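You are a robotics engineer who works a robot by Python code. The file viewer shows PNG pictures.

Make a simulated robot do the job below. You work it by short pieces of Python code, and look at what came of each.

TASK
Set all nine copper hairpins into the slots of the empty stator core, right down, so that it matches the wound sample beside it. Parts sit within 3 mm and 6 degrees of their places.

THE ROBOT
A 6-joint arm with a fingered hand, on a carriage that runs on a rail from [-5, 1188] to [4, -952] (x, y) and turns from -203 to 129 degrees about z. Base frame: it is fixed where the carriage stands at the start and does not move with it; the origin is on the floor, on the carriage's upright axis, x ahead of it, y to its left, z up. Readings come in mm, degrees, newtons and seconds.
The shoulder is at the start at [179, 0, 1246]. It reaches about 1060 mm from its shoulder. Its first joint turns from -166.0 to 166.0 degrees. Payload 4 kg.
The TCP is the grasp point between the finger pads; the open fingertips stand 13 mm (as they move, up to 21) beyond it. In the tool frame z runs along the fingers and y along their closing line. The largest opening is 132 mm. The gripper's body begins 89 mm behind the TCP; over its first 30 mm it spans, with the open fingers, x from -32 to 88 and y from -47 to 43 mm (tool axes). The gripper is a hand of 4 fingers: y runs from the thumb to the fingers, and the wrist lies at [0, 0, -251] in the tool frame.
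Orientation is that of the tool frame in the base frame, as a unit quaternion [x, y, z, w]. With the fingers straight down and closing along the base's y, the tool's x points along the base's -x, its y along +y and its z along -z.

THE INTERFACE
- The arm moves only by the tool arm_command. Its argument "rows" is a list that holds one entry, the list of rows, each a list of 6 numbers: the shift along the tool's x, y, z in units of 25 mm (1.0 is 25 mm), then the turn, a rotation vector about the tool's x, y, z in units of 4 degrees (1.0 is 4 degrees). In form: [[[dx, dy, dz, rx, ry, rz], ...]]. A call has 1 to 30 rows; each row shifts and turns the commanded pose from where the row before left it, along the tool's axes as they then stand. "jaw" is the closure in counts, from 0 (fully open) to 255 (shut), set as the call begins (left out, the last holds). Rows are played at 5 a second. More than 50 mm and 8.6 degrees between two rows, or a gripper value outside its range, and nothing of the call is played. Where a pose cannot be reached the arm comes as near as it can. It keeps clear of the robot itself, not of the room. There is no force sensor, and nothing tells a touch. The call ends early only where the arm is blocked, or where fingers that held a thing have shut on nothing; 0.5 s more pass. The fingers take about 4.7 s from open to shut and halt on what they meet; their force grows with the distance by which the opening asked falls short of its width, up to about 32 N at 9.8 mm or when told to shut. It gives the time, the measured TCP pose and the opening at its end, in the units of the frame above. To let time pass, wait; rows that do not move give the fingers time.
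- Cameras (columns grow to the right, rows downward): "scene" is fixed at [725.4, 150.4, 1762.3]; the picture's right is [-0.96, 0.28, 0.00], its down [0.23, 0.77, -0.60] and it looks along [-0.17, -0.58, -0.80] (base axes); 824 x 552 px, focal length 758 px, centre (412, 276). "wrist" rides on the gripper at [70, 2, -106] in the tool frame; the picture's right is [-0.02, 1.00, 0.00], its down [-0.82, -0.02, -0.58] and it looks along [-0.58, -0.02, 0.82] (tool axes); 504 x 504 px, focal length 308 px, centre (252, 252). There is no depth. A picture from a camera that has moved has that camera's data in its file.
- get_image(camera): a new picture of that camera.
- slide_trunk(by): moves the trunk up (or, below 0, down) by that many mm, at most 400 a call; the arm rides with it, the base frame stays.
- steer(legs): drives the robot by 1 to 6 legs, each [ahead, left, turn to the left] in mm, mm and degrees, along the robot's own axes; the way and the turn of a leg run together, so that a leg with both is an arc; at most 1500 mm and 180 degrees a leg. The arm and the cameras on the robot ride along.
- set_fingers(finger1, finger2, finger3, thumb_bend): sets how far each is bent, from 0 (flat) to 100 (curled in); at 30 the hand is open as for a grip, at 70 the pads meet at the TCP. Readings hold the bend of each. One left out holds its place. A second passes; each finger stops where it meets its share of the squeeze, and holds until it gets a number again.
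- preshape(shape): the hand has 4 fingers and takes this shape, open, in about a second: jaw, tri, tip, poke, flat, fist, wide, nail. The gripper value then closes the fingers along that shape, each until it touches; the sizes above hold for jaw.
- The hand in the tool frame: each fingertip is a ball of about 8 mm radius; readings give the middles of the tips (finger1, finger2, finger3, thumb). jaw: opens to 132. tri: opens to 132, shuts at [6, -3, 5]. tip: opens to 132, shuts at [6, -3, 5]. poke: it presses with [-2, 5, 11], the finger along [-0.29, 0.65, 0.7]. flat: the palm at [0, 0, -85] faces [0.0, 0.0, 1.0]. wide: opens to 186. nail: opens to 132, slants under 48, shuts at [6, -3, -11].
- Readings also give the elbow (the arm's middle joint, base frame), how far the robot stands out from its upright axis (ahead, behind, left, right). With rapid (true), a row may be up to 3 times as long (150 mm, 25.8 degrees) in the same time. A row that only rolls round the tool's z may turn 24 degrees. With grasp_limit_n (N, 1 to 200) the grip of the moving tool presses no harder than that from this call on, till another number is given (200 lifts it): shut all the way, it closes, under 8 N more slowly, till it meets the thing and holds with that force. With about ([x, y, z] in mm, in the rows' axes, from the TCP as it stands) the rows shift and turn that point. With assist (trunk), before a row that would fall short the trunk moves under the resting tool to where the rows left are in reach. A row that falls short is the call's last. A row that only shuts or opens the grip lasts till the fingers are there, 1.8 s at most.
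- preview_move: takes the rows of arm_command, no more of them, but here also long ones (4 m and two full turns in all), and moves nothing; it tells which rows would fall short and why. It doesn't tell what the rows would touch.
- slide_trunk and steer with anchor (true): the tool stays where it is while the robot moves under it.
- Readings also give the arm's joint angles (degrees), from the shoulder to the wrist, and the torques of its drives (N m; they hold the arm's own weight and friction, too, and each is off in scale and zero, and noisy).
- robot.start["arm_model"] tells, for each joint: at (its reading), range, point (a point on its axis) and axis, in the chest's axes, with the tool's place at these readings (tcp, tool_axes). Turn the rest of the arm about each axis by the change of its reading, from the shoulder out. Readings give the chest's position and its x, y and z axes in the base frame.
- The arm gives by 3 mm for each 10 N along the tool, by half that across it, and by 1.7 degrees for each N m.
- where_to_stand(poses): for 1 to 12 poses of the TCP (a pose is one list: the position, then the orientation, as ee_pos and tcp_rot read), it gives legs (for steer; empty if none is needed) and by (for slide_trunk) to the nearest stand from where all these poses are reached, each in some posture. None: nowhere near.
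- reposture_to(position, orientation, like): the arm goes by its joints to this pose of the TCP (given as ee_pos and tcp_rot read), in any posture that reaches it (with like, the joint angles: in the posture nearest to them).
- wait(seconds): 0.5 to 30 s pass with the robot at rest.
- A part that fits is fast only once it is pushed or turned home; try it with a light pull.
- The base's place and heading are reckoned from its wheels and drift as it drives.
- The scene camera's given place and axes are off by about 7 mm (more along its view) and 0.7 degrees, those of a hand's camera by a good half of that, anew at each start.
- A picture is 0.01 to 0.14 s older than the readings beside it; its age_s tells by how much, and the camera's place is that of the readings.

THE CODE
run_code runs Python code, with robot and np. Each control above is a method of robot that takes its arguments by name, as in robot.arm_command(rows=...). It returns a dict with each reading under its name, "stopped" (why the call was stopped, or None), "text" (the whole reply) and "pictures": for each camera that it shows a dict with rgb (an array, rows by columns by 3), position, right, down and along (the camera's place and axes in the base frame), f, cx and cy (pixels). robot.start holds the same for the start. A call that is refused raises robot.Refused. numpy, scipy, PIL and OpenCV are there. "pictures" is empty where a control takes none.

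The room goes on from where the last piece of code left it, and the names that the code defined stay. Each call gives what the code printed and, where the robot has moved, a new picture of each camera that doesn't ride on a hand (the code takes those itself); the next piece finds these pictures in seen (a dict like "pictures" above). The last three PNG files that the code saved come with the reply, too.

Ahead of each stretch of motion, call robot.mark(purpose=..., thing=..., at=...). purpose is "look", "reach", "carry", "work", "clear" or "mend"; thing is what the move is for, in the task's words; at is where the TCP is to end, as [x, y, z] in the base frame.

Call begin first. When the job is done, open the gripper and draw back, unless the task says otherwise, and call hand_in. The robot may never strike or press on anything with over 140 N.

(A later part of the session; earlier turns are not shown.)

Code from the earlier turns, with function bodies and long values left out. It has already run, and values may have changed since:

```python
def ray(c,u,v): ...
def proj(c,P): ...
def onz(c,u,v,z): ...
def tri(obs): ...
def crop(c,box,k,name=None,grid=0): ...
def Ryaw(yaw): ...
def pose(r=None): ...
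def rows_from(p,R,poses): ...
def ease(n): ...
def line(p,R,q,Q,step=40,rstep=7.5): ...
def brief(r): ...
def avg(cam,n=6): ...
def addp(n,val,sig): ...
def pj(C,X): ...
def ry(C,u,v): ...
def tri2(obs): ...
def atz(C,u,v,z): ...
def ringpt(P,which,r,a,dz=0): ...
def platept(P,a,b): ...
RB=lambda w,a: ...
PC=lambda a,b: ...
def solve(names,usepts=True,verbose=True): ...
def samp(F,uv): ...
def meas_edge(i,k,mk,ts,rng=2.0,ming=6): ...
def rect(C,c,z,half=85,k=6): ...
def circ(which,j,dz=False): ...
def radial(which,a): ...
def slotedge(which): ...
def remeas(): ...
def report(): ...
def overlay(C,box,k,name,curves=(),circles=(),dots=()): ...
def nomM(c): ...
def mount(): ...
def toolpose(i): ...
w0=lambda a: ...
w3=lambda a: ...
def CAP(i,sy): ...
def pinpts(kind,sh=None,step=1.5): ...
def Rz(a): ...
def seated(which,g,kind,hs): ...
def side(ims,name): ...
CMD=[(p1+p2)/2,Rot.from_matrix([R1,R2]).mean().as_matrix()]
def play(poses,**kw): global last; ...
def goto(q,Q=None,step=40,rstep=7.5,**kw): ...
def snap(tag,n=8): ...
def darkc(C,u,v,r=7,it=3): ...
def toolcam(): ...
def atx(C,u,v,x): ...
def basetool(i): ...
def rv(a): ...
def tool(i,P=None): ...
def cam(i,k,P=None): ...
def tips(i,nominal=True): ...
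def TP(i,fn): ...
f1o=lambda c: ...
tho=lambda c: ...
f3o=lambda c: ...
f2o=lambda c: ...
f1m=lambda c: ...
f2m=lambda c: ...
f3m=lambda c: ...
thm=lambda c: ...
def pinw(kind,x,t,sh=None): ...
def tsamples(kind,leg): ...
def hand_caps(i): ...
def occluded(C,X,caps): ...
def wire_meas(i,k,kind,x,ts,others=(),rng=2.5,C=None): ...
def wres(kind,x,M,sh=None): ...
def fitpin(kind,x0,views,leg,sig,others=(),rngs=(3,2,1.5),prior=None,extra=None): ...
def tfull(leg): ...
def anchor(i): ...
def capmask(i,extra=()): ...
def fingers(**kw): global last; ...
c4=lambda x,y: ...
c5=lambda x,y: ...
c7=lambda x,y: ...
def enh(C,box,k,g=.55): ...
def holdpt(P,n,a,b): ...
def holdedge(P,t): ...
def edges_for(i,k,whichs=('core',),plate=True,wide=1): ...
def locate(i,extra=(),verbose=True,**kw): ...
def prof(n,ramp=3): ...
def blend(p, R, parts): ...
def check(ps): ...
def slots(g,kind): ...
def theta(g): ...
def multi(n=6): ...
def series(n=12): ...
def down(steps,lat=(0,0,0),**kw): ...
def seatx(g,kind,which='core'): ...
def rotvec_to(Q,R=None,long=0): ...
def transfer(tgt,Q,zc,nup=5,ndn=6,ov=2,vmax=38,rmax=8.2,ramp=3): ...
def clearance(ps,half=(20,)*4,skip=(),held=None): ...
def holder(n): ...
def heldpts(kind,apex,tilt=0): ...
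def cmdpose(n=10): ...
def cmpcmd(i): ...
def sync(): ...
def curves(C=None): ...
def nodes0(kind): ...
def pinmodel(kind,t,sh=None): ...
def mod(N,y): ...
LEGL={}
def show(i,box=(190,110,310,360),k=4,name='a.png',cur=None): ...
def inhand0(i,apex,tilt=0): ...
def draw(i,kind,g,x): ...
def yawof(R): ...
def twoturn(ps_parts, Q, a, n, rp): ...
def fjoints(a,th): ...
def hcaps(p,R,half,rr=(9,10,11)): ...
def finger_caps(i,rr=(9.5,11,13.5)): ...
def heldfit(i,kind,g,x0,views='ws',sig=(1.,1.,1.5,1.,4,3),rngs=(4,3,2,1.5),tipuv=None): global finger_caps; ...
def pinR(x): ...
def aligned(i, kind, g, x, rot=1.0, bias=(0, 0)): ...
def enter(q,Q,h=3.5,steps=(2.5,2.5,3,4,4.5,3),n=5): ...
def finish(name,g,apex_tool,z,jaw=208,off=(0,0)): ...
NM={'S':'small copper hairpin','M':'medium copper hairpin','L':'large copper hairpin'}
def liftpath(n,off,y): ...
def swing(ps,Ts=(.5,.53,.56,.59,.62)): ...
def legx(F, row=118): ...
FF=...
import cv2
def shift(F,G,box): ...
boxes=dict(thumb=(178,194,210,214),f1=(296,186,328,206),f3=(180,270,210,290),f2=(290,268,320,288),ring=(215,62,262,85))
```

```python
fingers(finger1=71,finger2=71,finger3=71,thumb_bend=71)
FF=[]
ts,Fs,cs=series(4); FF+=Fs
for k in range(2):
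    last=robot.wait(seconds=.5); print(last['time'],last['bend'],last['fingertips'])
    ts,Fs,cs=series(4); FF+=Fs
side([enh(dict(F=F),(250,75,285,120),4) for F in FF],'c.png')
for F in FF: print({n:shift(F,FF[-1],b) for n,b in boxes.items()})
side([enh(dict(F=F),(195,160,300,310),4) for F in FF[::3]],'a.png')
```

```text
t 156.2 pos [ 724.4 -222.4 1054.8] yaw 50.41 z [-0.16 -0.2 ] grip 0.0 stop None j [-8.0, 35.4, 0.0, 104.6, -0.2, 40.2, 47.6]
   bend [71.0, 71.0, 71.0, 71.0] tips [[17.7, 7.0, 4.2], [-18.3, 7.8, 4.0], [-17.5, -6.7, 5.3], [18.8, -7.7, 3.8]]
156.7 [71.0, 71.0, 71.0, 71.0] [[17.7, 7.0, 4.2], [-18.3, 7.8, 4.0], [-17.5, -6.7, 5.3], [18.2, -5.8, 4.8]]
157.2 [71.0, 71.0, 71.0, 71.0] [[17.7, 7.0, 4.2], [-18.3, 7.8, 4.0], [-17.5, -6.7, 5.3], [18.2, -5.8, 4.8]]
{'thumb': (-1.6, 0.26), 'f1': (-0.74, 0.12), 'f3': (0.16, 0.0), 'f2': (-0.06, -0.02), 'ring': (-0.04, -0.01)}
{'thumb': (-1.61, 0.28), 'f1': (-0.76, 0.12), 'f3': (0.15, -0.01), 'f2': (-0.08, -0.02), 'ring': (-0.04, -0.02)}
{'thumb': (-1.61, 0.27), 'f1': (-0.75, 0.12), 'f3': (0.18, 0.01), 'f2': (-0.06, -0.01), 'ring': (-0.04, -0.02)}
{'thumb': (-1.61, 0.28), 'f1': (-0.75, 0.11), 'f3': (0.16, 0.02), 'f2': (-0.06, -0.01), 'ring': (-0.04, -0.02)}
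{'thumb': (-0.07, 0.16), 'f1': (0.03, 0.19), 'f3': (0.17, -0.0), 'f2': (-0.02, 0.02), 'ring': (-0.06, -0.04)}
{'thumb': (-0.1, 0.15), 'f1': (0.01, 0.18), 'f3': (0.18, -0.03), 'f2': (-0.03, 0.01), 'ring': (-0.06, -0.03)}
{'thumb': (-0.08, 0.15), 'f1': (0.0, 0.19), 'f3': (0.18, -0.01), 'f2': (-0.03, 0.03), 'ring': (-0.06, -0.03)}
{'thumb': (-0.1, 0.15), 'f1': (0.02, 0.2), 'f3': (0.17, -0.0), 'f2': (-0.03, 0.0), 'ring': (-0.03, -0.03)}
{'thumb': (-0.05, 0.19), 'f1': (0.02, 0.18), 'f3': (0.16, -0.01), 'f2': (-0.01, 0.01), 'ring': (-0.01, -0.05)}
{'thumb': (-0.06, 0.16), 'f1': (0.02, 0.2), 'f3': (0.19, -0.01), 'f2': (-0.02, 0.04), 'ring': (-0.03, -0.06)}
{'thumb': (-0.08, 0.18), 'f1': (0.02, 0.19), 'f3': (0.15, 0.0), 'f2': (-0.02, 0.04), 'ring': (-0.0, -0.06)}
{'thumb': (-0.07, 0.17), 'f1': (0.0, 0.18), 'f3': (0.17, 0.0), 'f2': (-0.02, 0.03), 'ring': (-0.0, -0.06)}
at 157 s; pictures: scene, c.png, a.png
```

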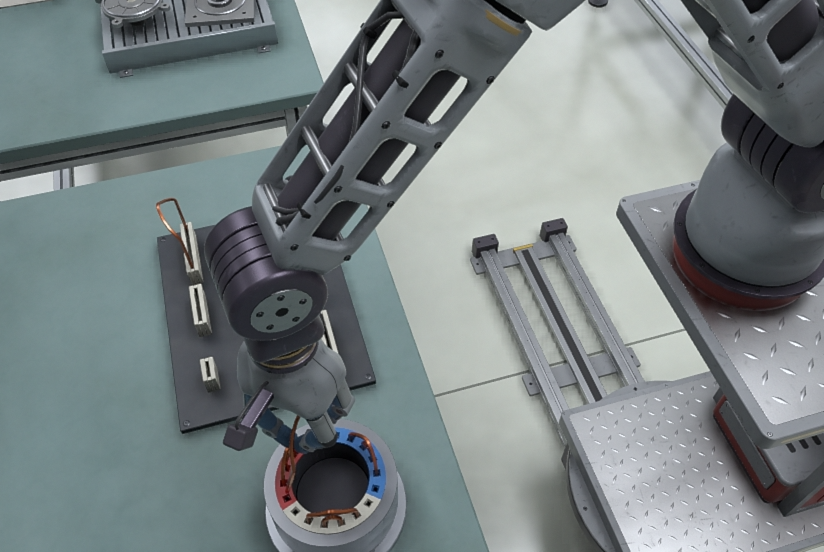

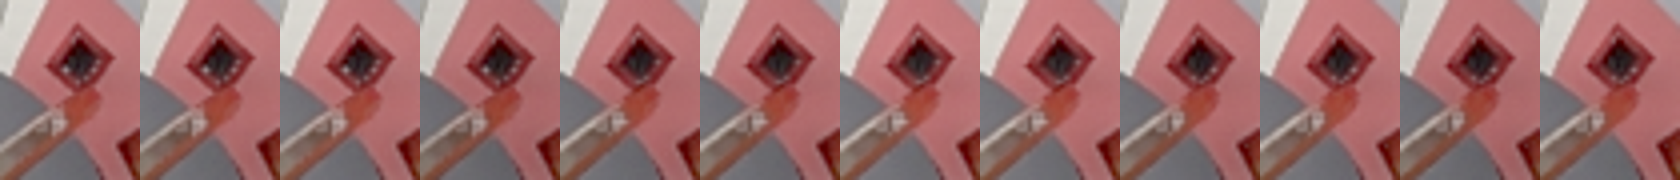

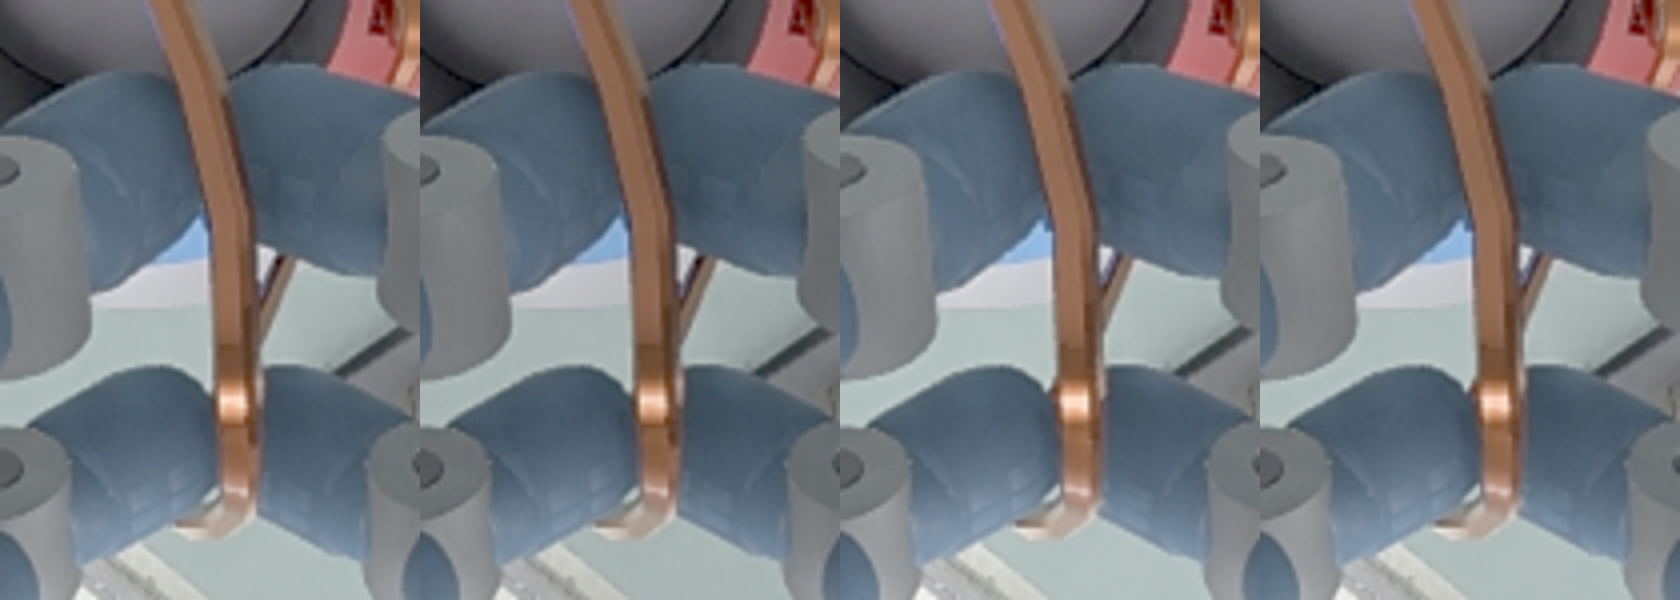

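```python
i=snap('L1 hover3'); locate(i,verbose=False)
x,T=heldfit(i,'L',0,inhand0(i,[0.5,2.5,-18],-13),sig=(1.5,1.5,1.5,1.5,4,3))
C=cam(i,'w'); cur=[pinw('L',x,tfull(LEGL['L']))]
side([enh(C,(225,205,285,305),9),overlay(C,(225,205,285,305),9,None,curves=cur),enh(cam(i,'s'),(270,455,310,520),13)],'c.png')
```

```text
view 57 camtool-cmd [-1.82 -1.96 -0.36] [-0.22 -0.01  0.17]
tool [ 724.82 -222.42 1054.33] -cmd [-1.67 -1.25 -0.86] [-0.25  0.07  0.12]
pin [ 728.03 -223.53 1072.15   -2.41  -13.1   -38.71] sd [0.15 0.18 0.45 0.15 0.13 0.14] [66, 55] theta -39.62135163154045
apex tool [  1.11   3.21 -17.83] tips tool [[-43.22, 14.02, 105.55], [36.24, 13.3, 108.54]]
tips - slots (along, outward, down; far/near) [[-5.97, 0.52, -8.39], [-5.9, -0.36, -5.07]]
at 157 s; pictures: a.png, b.png, c.png
```

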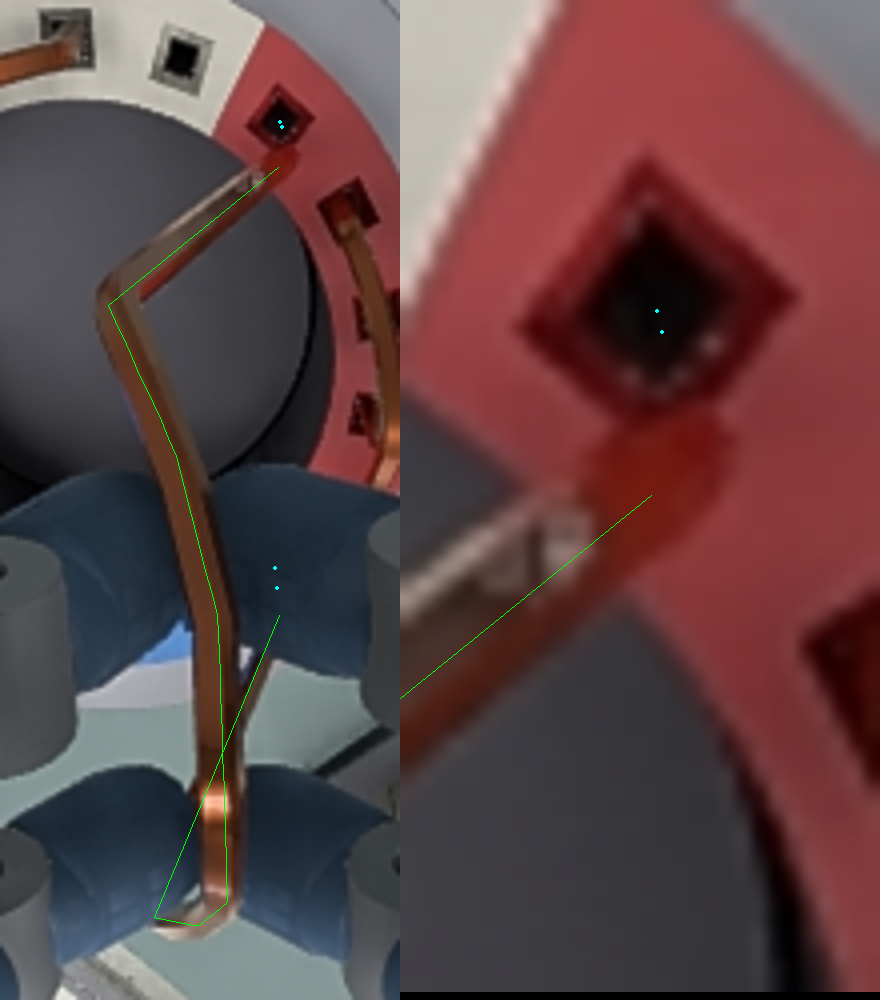

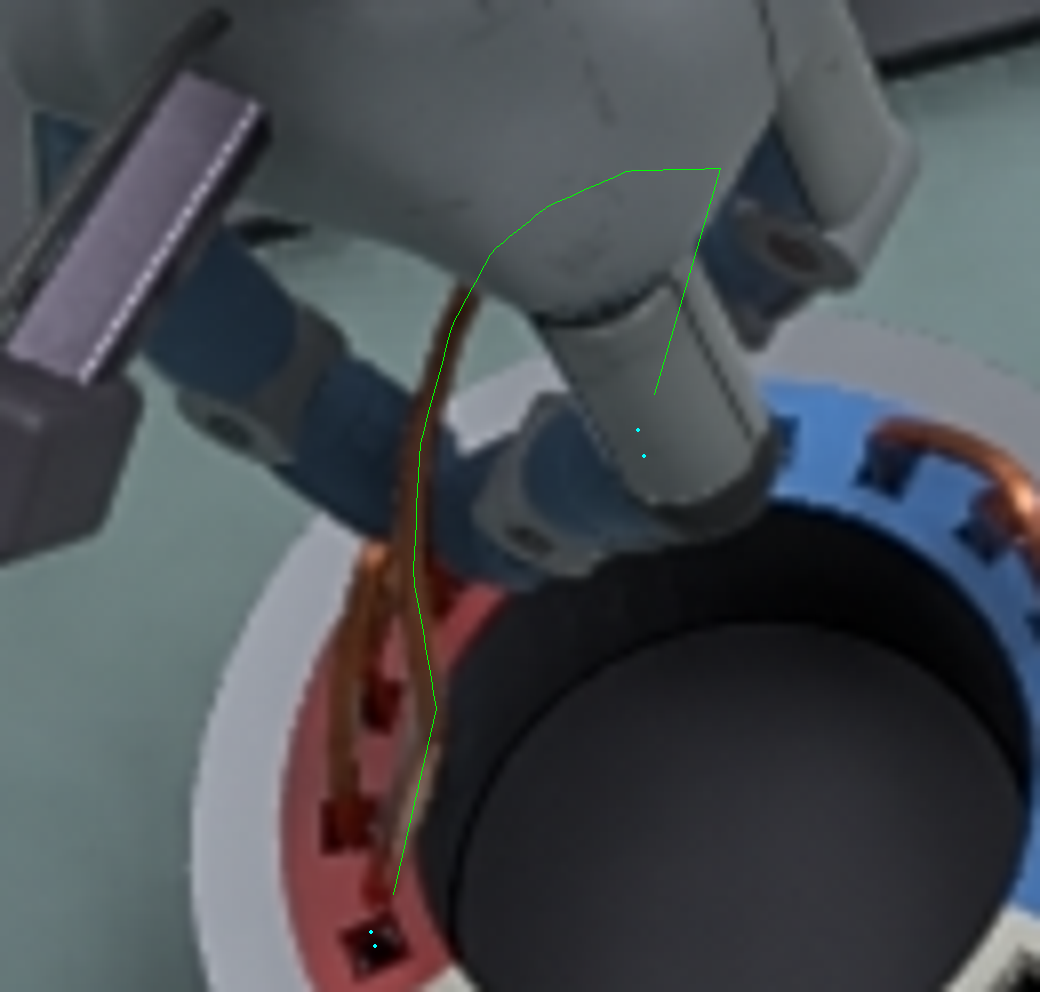

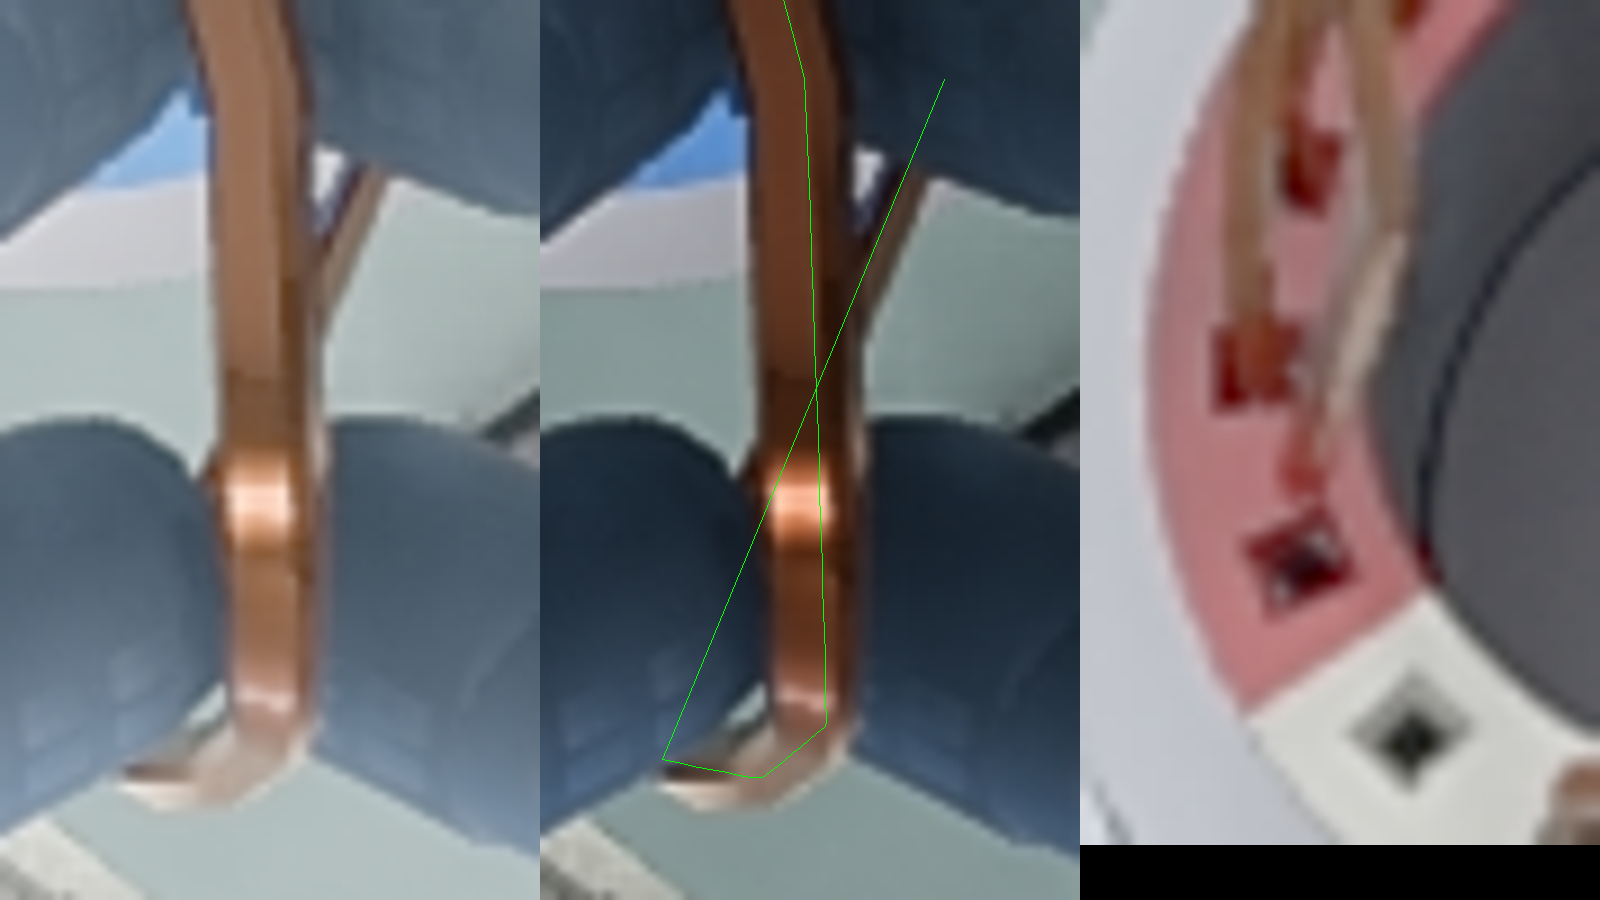

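```python
def alignL(i,g,x,corr=(0,0),h=3,pitch=None,yaw=None,out=-.5):
    p,R=tool(i); G=Ryaw(90+theta(g)); T=pinw('L',x,np.array([-1,1])*(1+LEGL['L']/100)); e=(T[1]-T[0])@G
    pitch=np.degrees(np.arctan2(e[2],e[0])) if pitch is None else pitch
    yaw=-np.degrees(np.arctan2(e[1],e[0])) if yaw is None else yaw
    W=rv(G@np.array([0,pitch,yaw])); t=T.mean(0)+G@np.r_[corr,0]
    print('pitch,yaw',pitch,yaw,'chord after',(W@(T[1]-T[0]))@G)
    q=slots(g,'L').mean(0)+G@np.array([0,out,-h])+W@(p-t)
    return CMD[0]+q-p,W@CMD[1]
q,Q=alignL(i,0,x,corr=(.5,.4),h=3,pitch=2.0,yaw=.3); print(q-CMD[0],(q-CMD[0])@Ryaw(90+theta(0)))
ps=blend(CMD[0],CMD[1],[(0,5,q-CMD[0],rotvec_to(Q),2.5)]); print(swing(ps)); check(ps)
robot.mark(purpose='carry',thing=NM['L'],at=q.round(1).tolist())
play(ps)
ts,Fs,cs=series(4); print([round(float(np.abs(F-Fs[-1])[95:140,222:275].mean()),2) for F in Fs])
p,R=tool(i); xa=R.T@(x[:3]-p)
i=snap('L1 mouth'); locate(i,verbose=False)
x,T=heldfit(i,'L',0,inhand0(i,xa,-13),sig=(1,1,1,1.5,3,2))
C=cam(i,'w'); cur=[pinw('L',x,tfull(LEGL['L']))]
side([enh(C,(225,205,285,305),9),overlay(C,(225,205,285,305),9,None,curves=cur),enh(cam(i,'s'),(270,455,310,520),13)],'c.png')
```

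```text
pitch,yaw 2.0 0.3 chord after [79.51 -0.46  0.55]
[ 0.38  1.98 -3.68] [ 1.77 -0.97  3.68]
[0.03 0.01 0.01 0.03 0.06]
5 rows; max 1.4992103218923598 0.7225586715555476
every row is in reach
t 158.3 pos [ 725.4 -219.7 1051.9] yaw 49.95 z [1.21 1.2 ] grip 0.0 stop None j [-7.8, 35.1, 0.0, 105.7, 1.7, 37.7, 46.4]
   read-cmd [-1.47 -0.51  0.39] [-0.34  0.07 -0.13] tips [[17.7, 7.0, 4.2], [-18.3, 7.8, 4.0], [-17.5, -6.7, 5.3], [18.2, -5.8, 4.8]]
[9.06, 5.42, 8.8, 0.0]
view 58 camtool-cmd [-1.52  2.19  1.39] [-0.42 -0.04 -0.08]
tool [ 726.38 -218.6  1051.46] -cmd [-0.5   0.6  -0.05] [-0.43 -0.02 -0.07]
pin [ 728.96 -220.25 1068.63   -0.15  -13.17  -39.43] sd [0.14 0.15 0.36 0.14 0.11 0.14] [67, 51] theta -39.62135163154045
apex tool [  0.9    3.13 -17.13] tips tool [[-42.75, 13.66, 106.52], [36.72, 12.91, 109.06]]
tips - slots (along, outward, down; far/near) [[1.91, -1.09, -3.22], [2.05, -1.33, -3.0]]
at 159 s; pictures: scene, a.png, b.png, c.png
```

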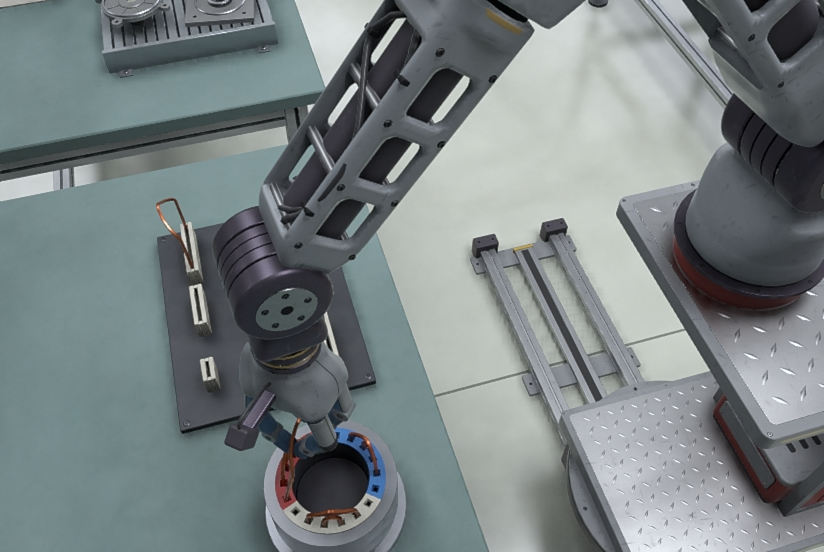

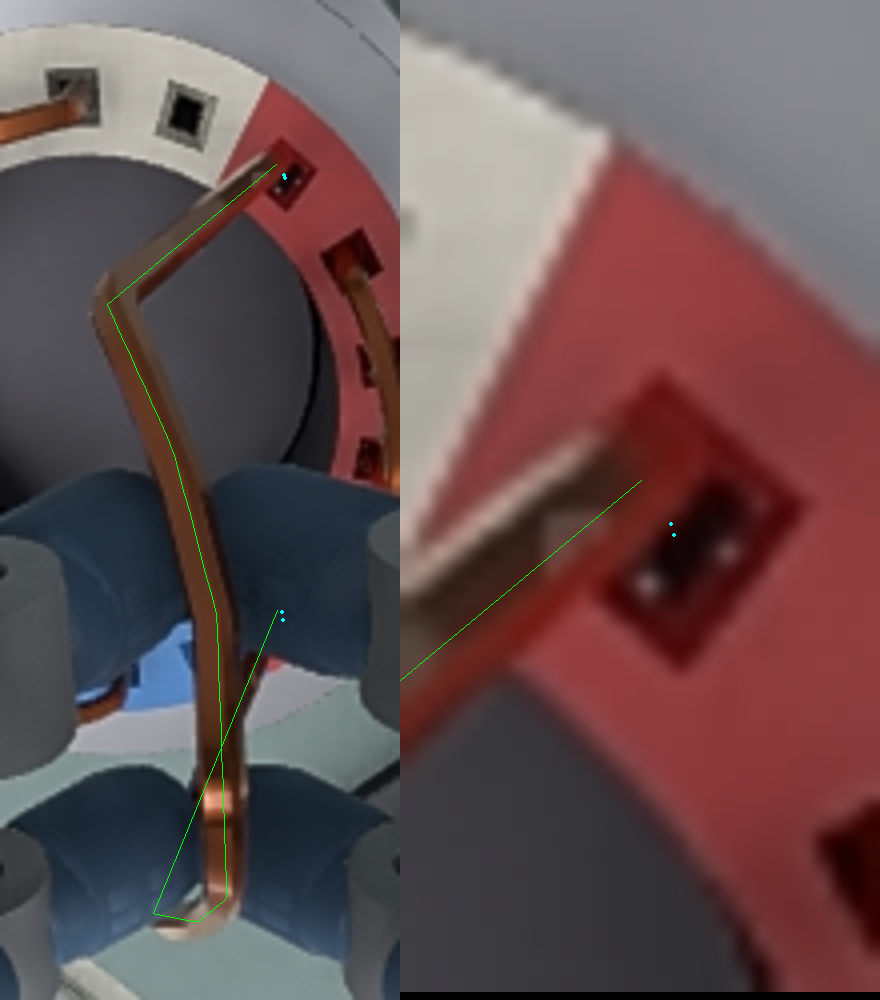

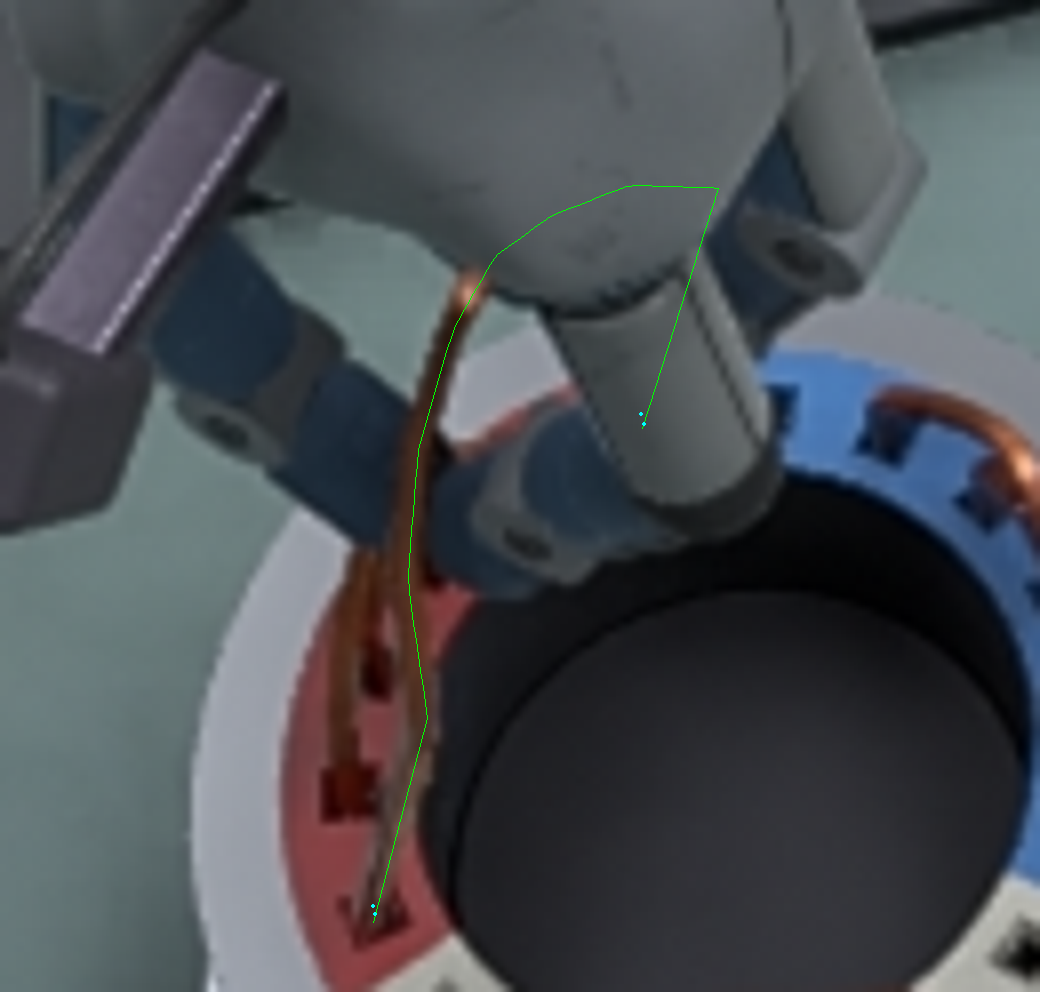

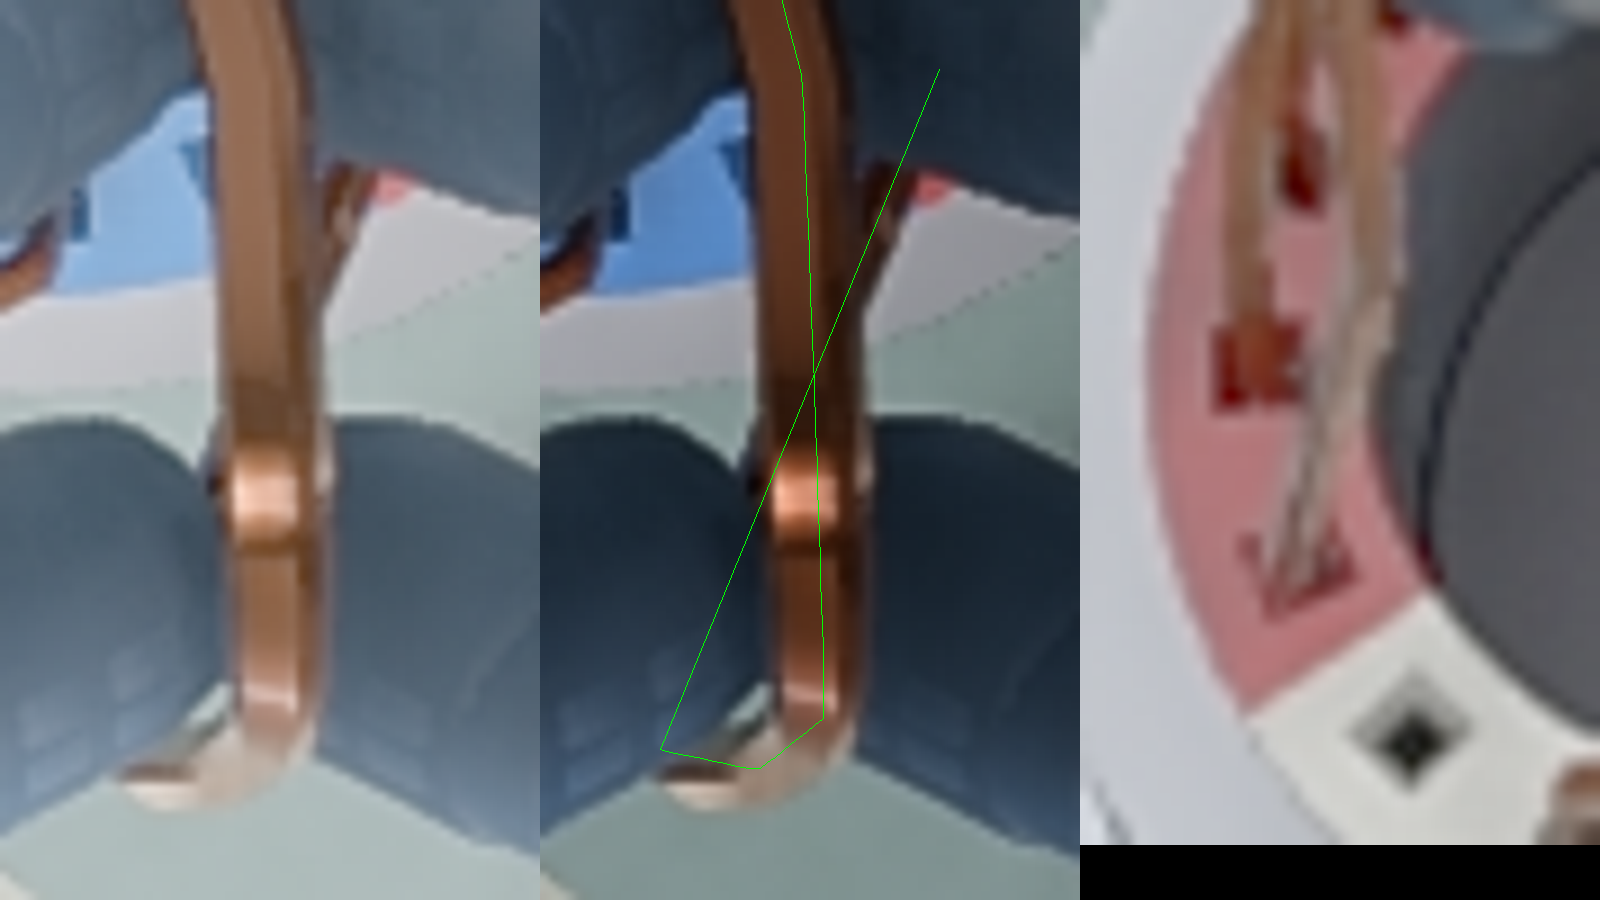

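```python
FF=list(Fs)+[cam(i,'w')['F']]
last=robot.wait(seconds=.5); print(last['time'],last['bend'],last['fingertips'],last['ee_pos'])
ts,Fs,cs=series(4); FF+=Fs
side([enh(dict(F=F),(252,88,285,125),5) for F in FF],'c.png')
for F in FF: print({n:shift(F,FF[-1],b) for n,b in dict(boxes,ring=(215,74,262,98),sh=(220,128,238,150)).items()})
```

```text
159.3 [71.0, 71.0, 71.0, 71.0] [[17.7, 7.0, 4.2], [-18.3, 7.8, 4.0], [-17.5, -6.7, 5.3], [18.2, -5.8, 4.8]] [725.7, -219.4, 1051.5]
{'thumb': (0.15, 0.17), 'f1': (0.08, 0.21), 'f3': (0.18, 0.17), 'f2': (-0.08, 0.01), 'ring': (-0.08, -0.21), 'sh': (-1.26, -0.82)}
{'thumb': (0.11, 0.17), 'f1': (0.1, 0.2), 'f3': (0.18, 0.21), 'f2': (-0.05, -0.0), 'ring': (-0.08, -0.06), 'sh': (-0.46, -0.42)}
{'thumb': (0.19, 0.18), 'f1': (0.06, 0.2), 'f3': (0.22, 0.21), 'f2': (-0.07, -0.02), 'ring': (0.01, -0.08), 'sh': (-0.18, -0.38)}
{'thumb': (0.14, 0.18), 'f1': (0.1, 0.22), 'f3': (0.11, 0.15), 'f2': (-0.05, -0.02), 'ring': (-0.05, -0.04), 'sh': (-1.15, -0.49)}
{'thumb': (0.14, 0.16), 'f1': (0.07, 0.22), 'f3': (0.11, 0.14), 'f2': (-0.03, -0.01), 'ring': (-0.06, -0.04), 'sh': (-1.15, -0.46)}
{'thumb': (0.11, 0.18), 'f1': (0.05, 0.2), 'f3': (0.15, 0.17), 'f2': (-0.01, -0.02), 'ring': (-0.0, -0.03), 'sh': (-0.01, -0.08)}
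{'thumb': (0.12, 0.19), 'f1': (0.07, 0.21), 'f3': (0.11, 0.16), 'f2': (-0.01, -0.01), 'ring': (-0.02, -0.03), 'sh': (-0.02, -0.06)}
{'thumb': (0.12, 0.16), 'f1': (0.05, 0.2), 'f3': (0.12, 0.16), 'f2': (-0.01, -0.02), 'ring': (-0.02, -0.02), 'sh': (-0.01, -0.04)}
{'thumb': (0.14, 0.16), 'f1': (0.03, 0.22), 'f3': (0.14, 0.18), 'f2': (0.03, -0.02), 'ring': (-0.0, -0.0), 'sh': (-0.03, -0.06)}
at 159 s; pictures: scene, c.png
```

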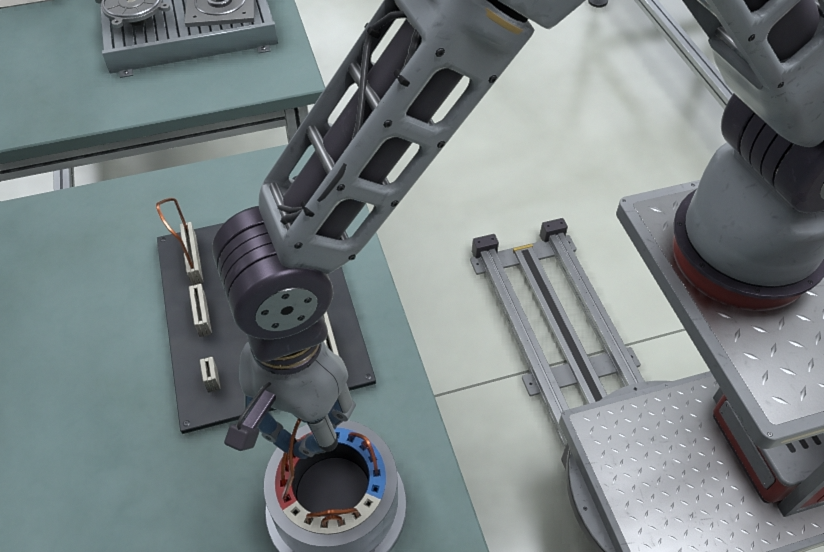

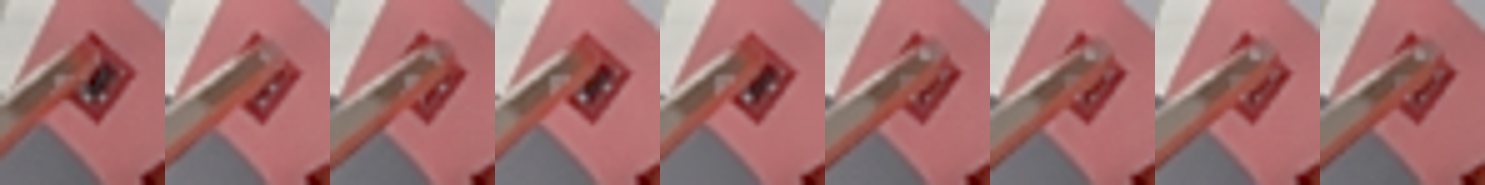

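```python
G=Ryaw(90+theta(0))
def rel(way,g): 
    G=Ryaw(90+theta(g)); return [(CMD[0]+G@np.array(w,float),CMD[1]) for w in way]
ps=rel([(-.7,0,.2),(-1.7,-.1,.7),(-2.3,-.2,1.6),(-2.3,-.2,3.4),(-2.3,0,5.6),(-2.3,.4,7.6),(-2.3,1,8.8)],0); check(ps)
robot.mark(purpose='carry',thing=NM['L'],at=ps[-1][0].round(1).tolist())
play(ps)
ts,Fs,cs=series(4); print([round(float(np.abs(F-Fs[-1])[95:140,222:275].mean()),2) for F in Fs])
p,R=tool(i); xa=R.T@(x[:3]-p)
i=snap('L1 tips in'); locate(i,verbose=False)
x,T=heldfit(i,'L',0,inhand0(i,xa,-13),sig=(1,1,1.5,1.5,3,2))
C=cam(i,'w'); cur=[pinw('L',x,tfull(LEGL['L']))]
side([enh(C,(225,205,285,305),9),overlay(C,(225,205,285,305),9,None,curves=cur),enh(cam(i,'s'),(270,455,310,520),13)],'c.png')
```

```text
7 rows; max 2.209072203437277 0.0
every row is in reach
t 161.1 pos [ 724.5 -221.4 1042.1] yaw 49.95 z [1.21 1.2 ] grip 0.0 stop None j [-7.5, 35.9, 0.0, 106.2, 1.8, 36.5, 46.0]
   read-cmd [-1.68  0.2  -0.61] [-0.34  0.07 -0.13] tips [[17.7, 7.0, 4.2], [-18.3, 7.8, 4.0], [-17.5, -6.7, 5.3], [18.2, -5.8, 4.8]]
[2.09, 0.81, 1.47, 0.0]
view 59 camtool-cmd [-0.2  -0.84 -0.8 ] [-0.44 -0.06 -0.09]
tool [ 724.78 -221.98 1041.67] -cmd [-1.4  -0.38 -1.04] [-0.42 -0.01 -0.08]
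pin [ 727.24 -223.66 1058.66   -0.06  -13.81  -39.25] sd [0.15 0.16 0.32 0.15 0.13 0.17] [70, 53] theta -39.62135163154045
apex tool [  0.8    3.05 -16.96] tips tool [[-42.57, 15.12, 106.64], [36.9, 14.08, 109.05]]
tips - slots (along, outward, down; far/near) [[-1.55, 1.27, 6.69], [-1.41, 0.76, 6.77]]
at 161 s; pictures: scene, a.png, b.png, c.png
```

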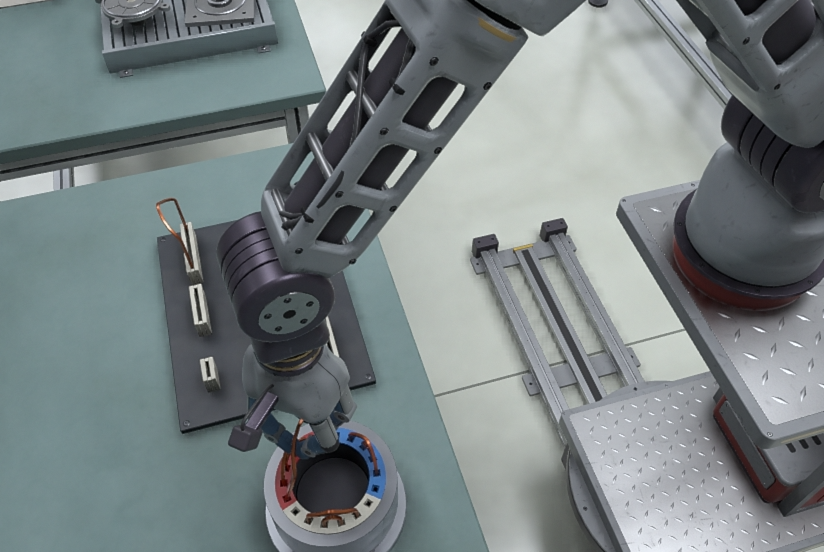

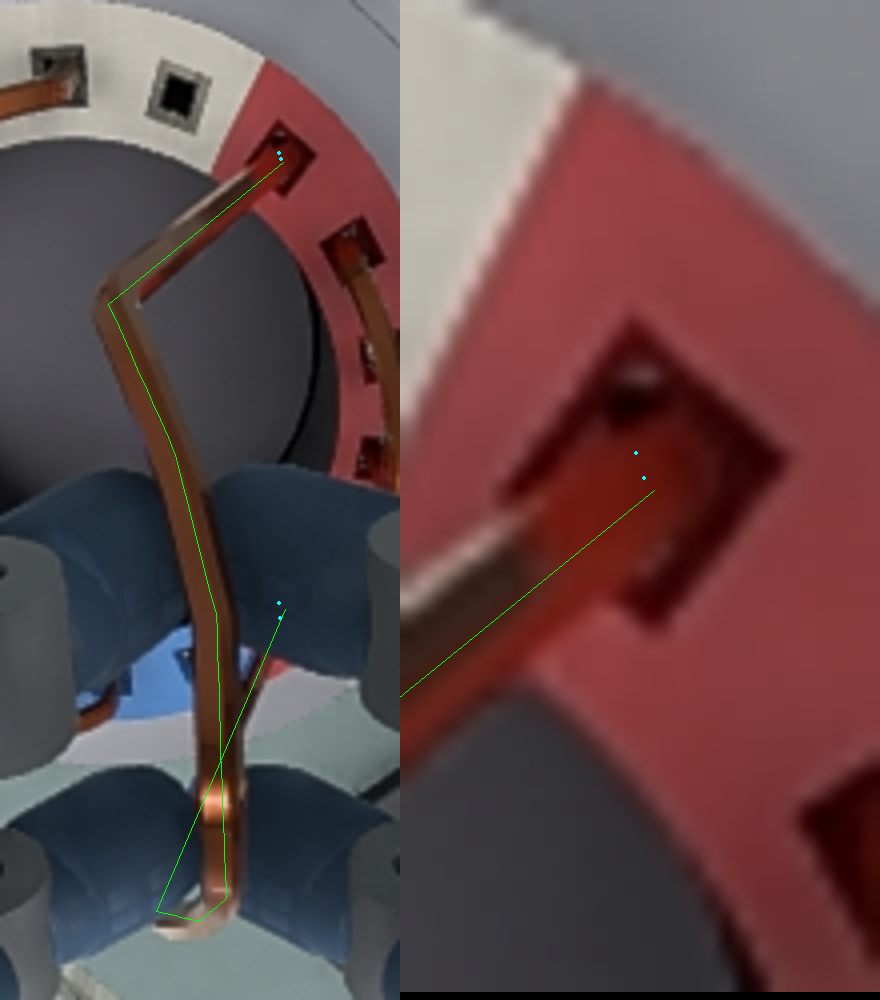

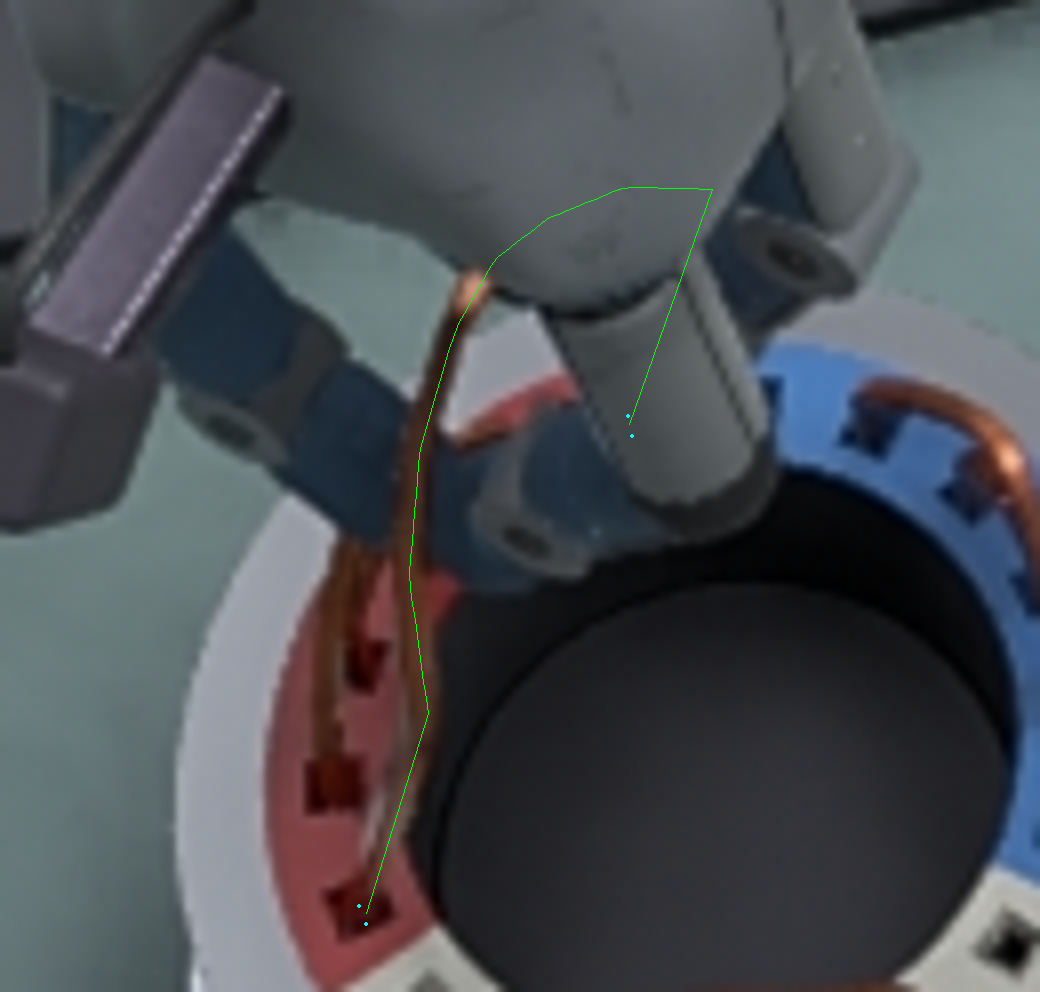

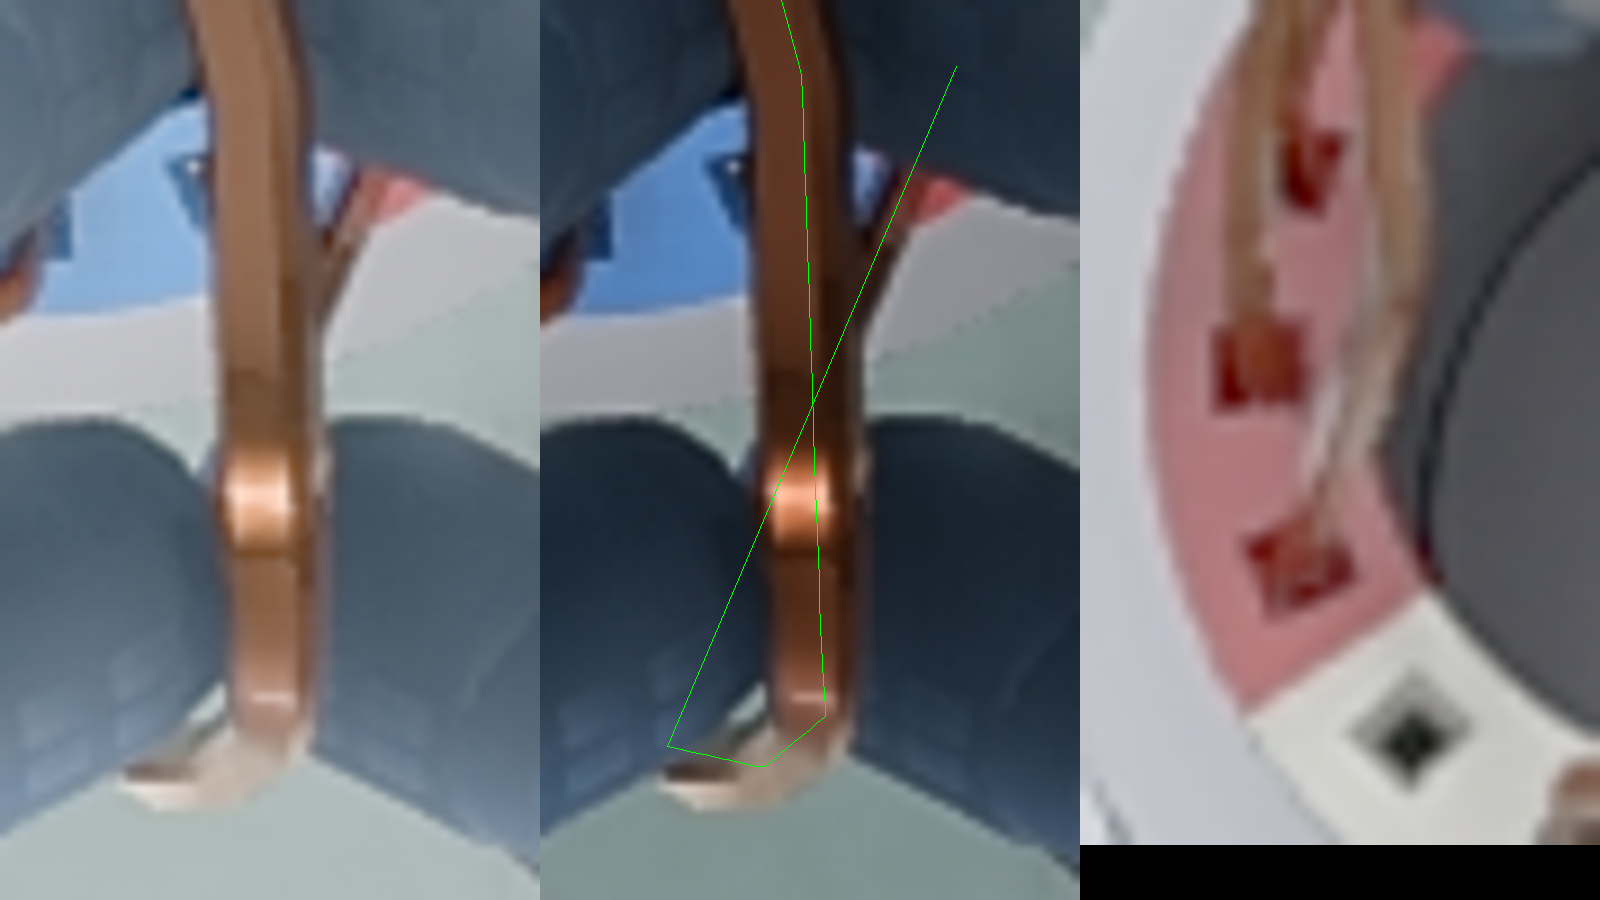

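```python
def upright(g,out,along,depth=14):
    u=prof(8,3); dz=[0,0,.1,.4,1,2.2,4.5,8]
    return rel([(along*a,out*a,z) for a,z in zip(u,dz)]+[(along,out,depth-2.5),(along,out,depth)],g)
ps=upright(0,26.8,1.2); check(ps)
robot.mark(purpose='carry',thing=NM['L'],at=ps[-1][0].round(1).tolist())
play(ps)
i=snap('L1 upright'); locate(i,verbose=False)
x,T=heldfit(i,'L',0,inhand0(i,[.8,6,-17.5],0),sig=(1,1.5,2,1.5,3,2))
```

```text
10 rows; max 5.04901309388818 0.0
every row is in reach
t 163.5 pos [ 748.4 -237.3 1029.1] yaw 49.95 z [1.21 1.2 ] grip 0.0 stop None j [-5.5, 39.3, 0.0, 102.2, 1.8, 37.2, 44.0]
   read-cmd [0.82 0.47 0.39] [-0.34  0.07 -0.13] tips [[17.9, 7.2, 4.8], [-18.3, 7.8, 4.0], [-17.5, -6.7, 5.3], [17.7, -5.7, 4.8]]
view 60 camtool-cmd [-0.26 -0.91 -1.01] [-0.41 -0.03 -0.09]
tool [ 747.72 -238.52 1027.79] -cmd [ 0.14 -0.74 -0.92] [-0.45 -0.01 -0.09]
pin [ 753.15 -242.29 1045.24    0.03    0.92  -40.08] sd [0.12 0.16 0.24 0.15 0.06 0.08] [93, 73] theta -39.62135163154045
apex tool [  1.1    6.67 -17.4 ] tips tool [[-42.14, -13.97, 105.11], [37.34, -13.87, 107.37]]
tips - slots (along, outward, down; far/near) [[0.89, 0.41, 19.16], [1.03, 1.04, 19.12]]
at 164 s; pictures: scene, a.png, b.png
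```

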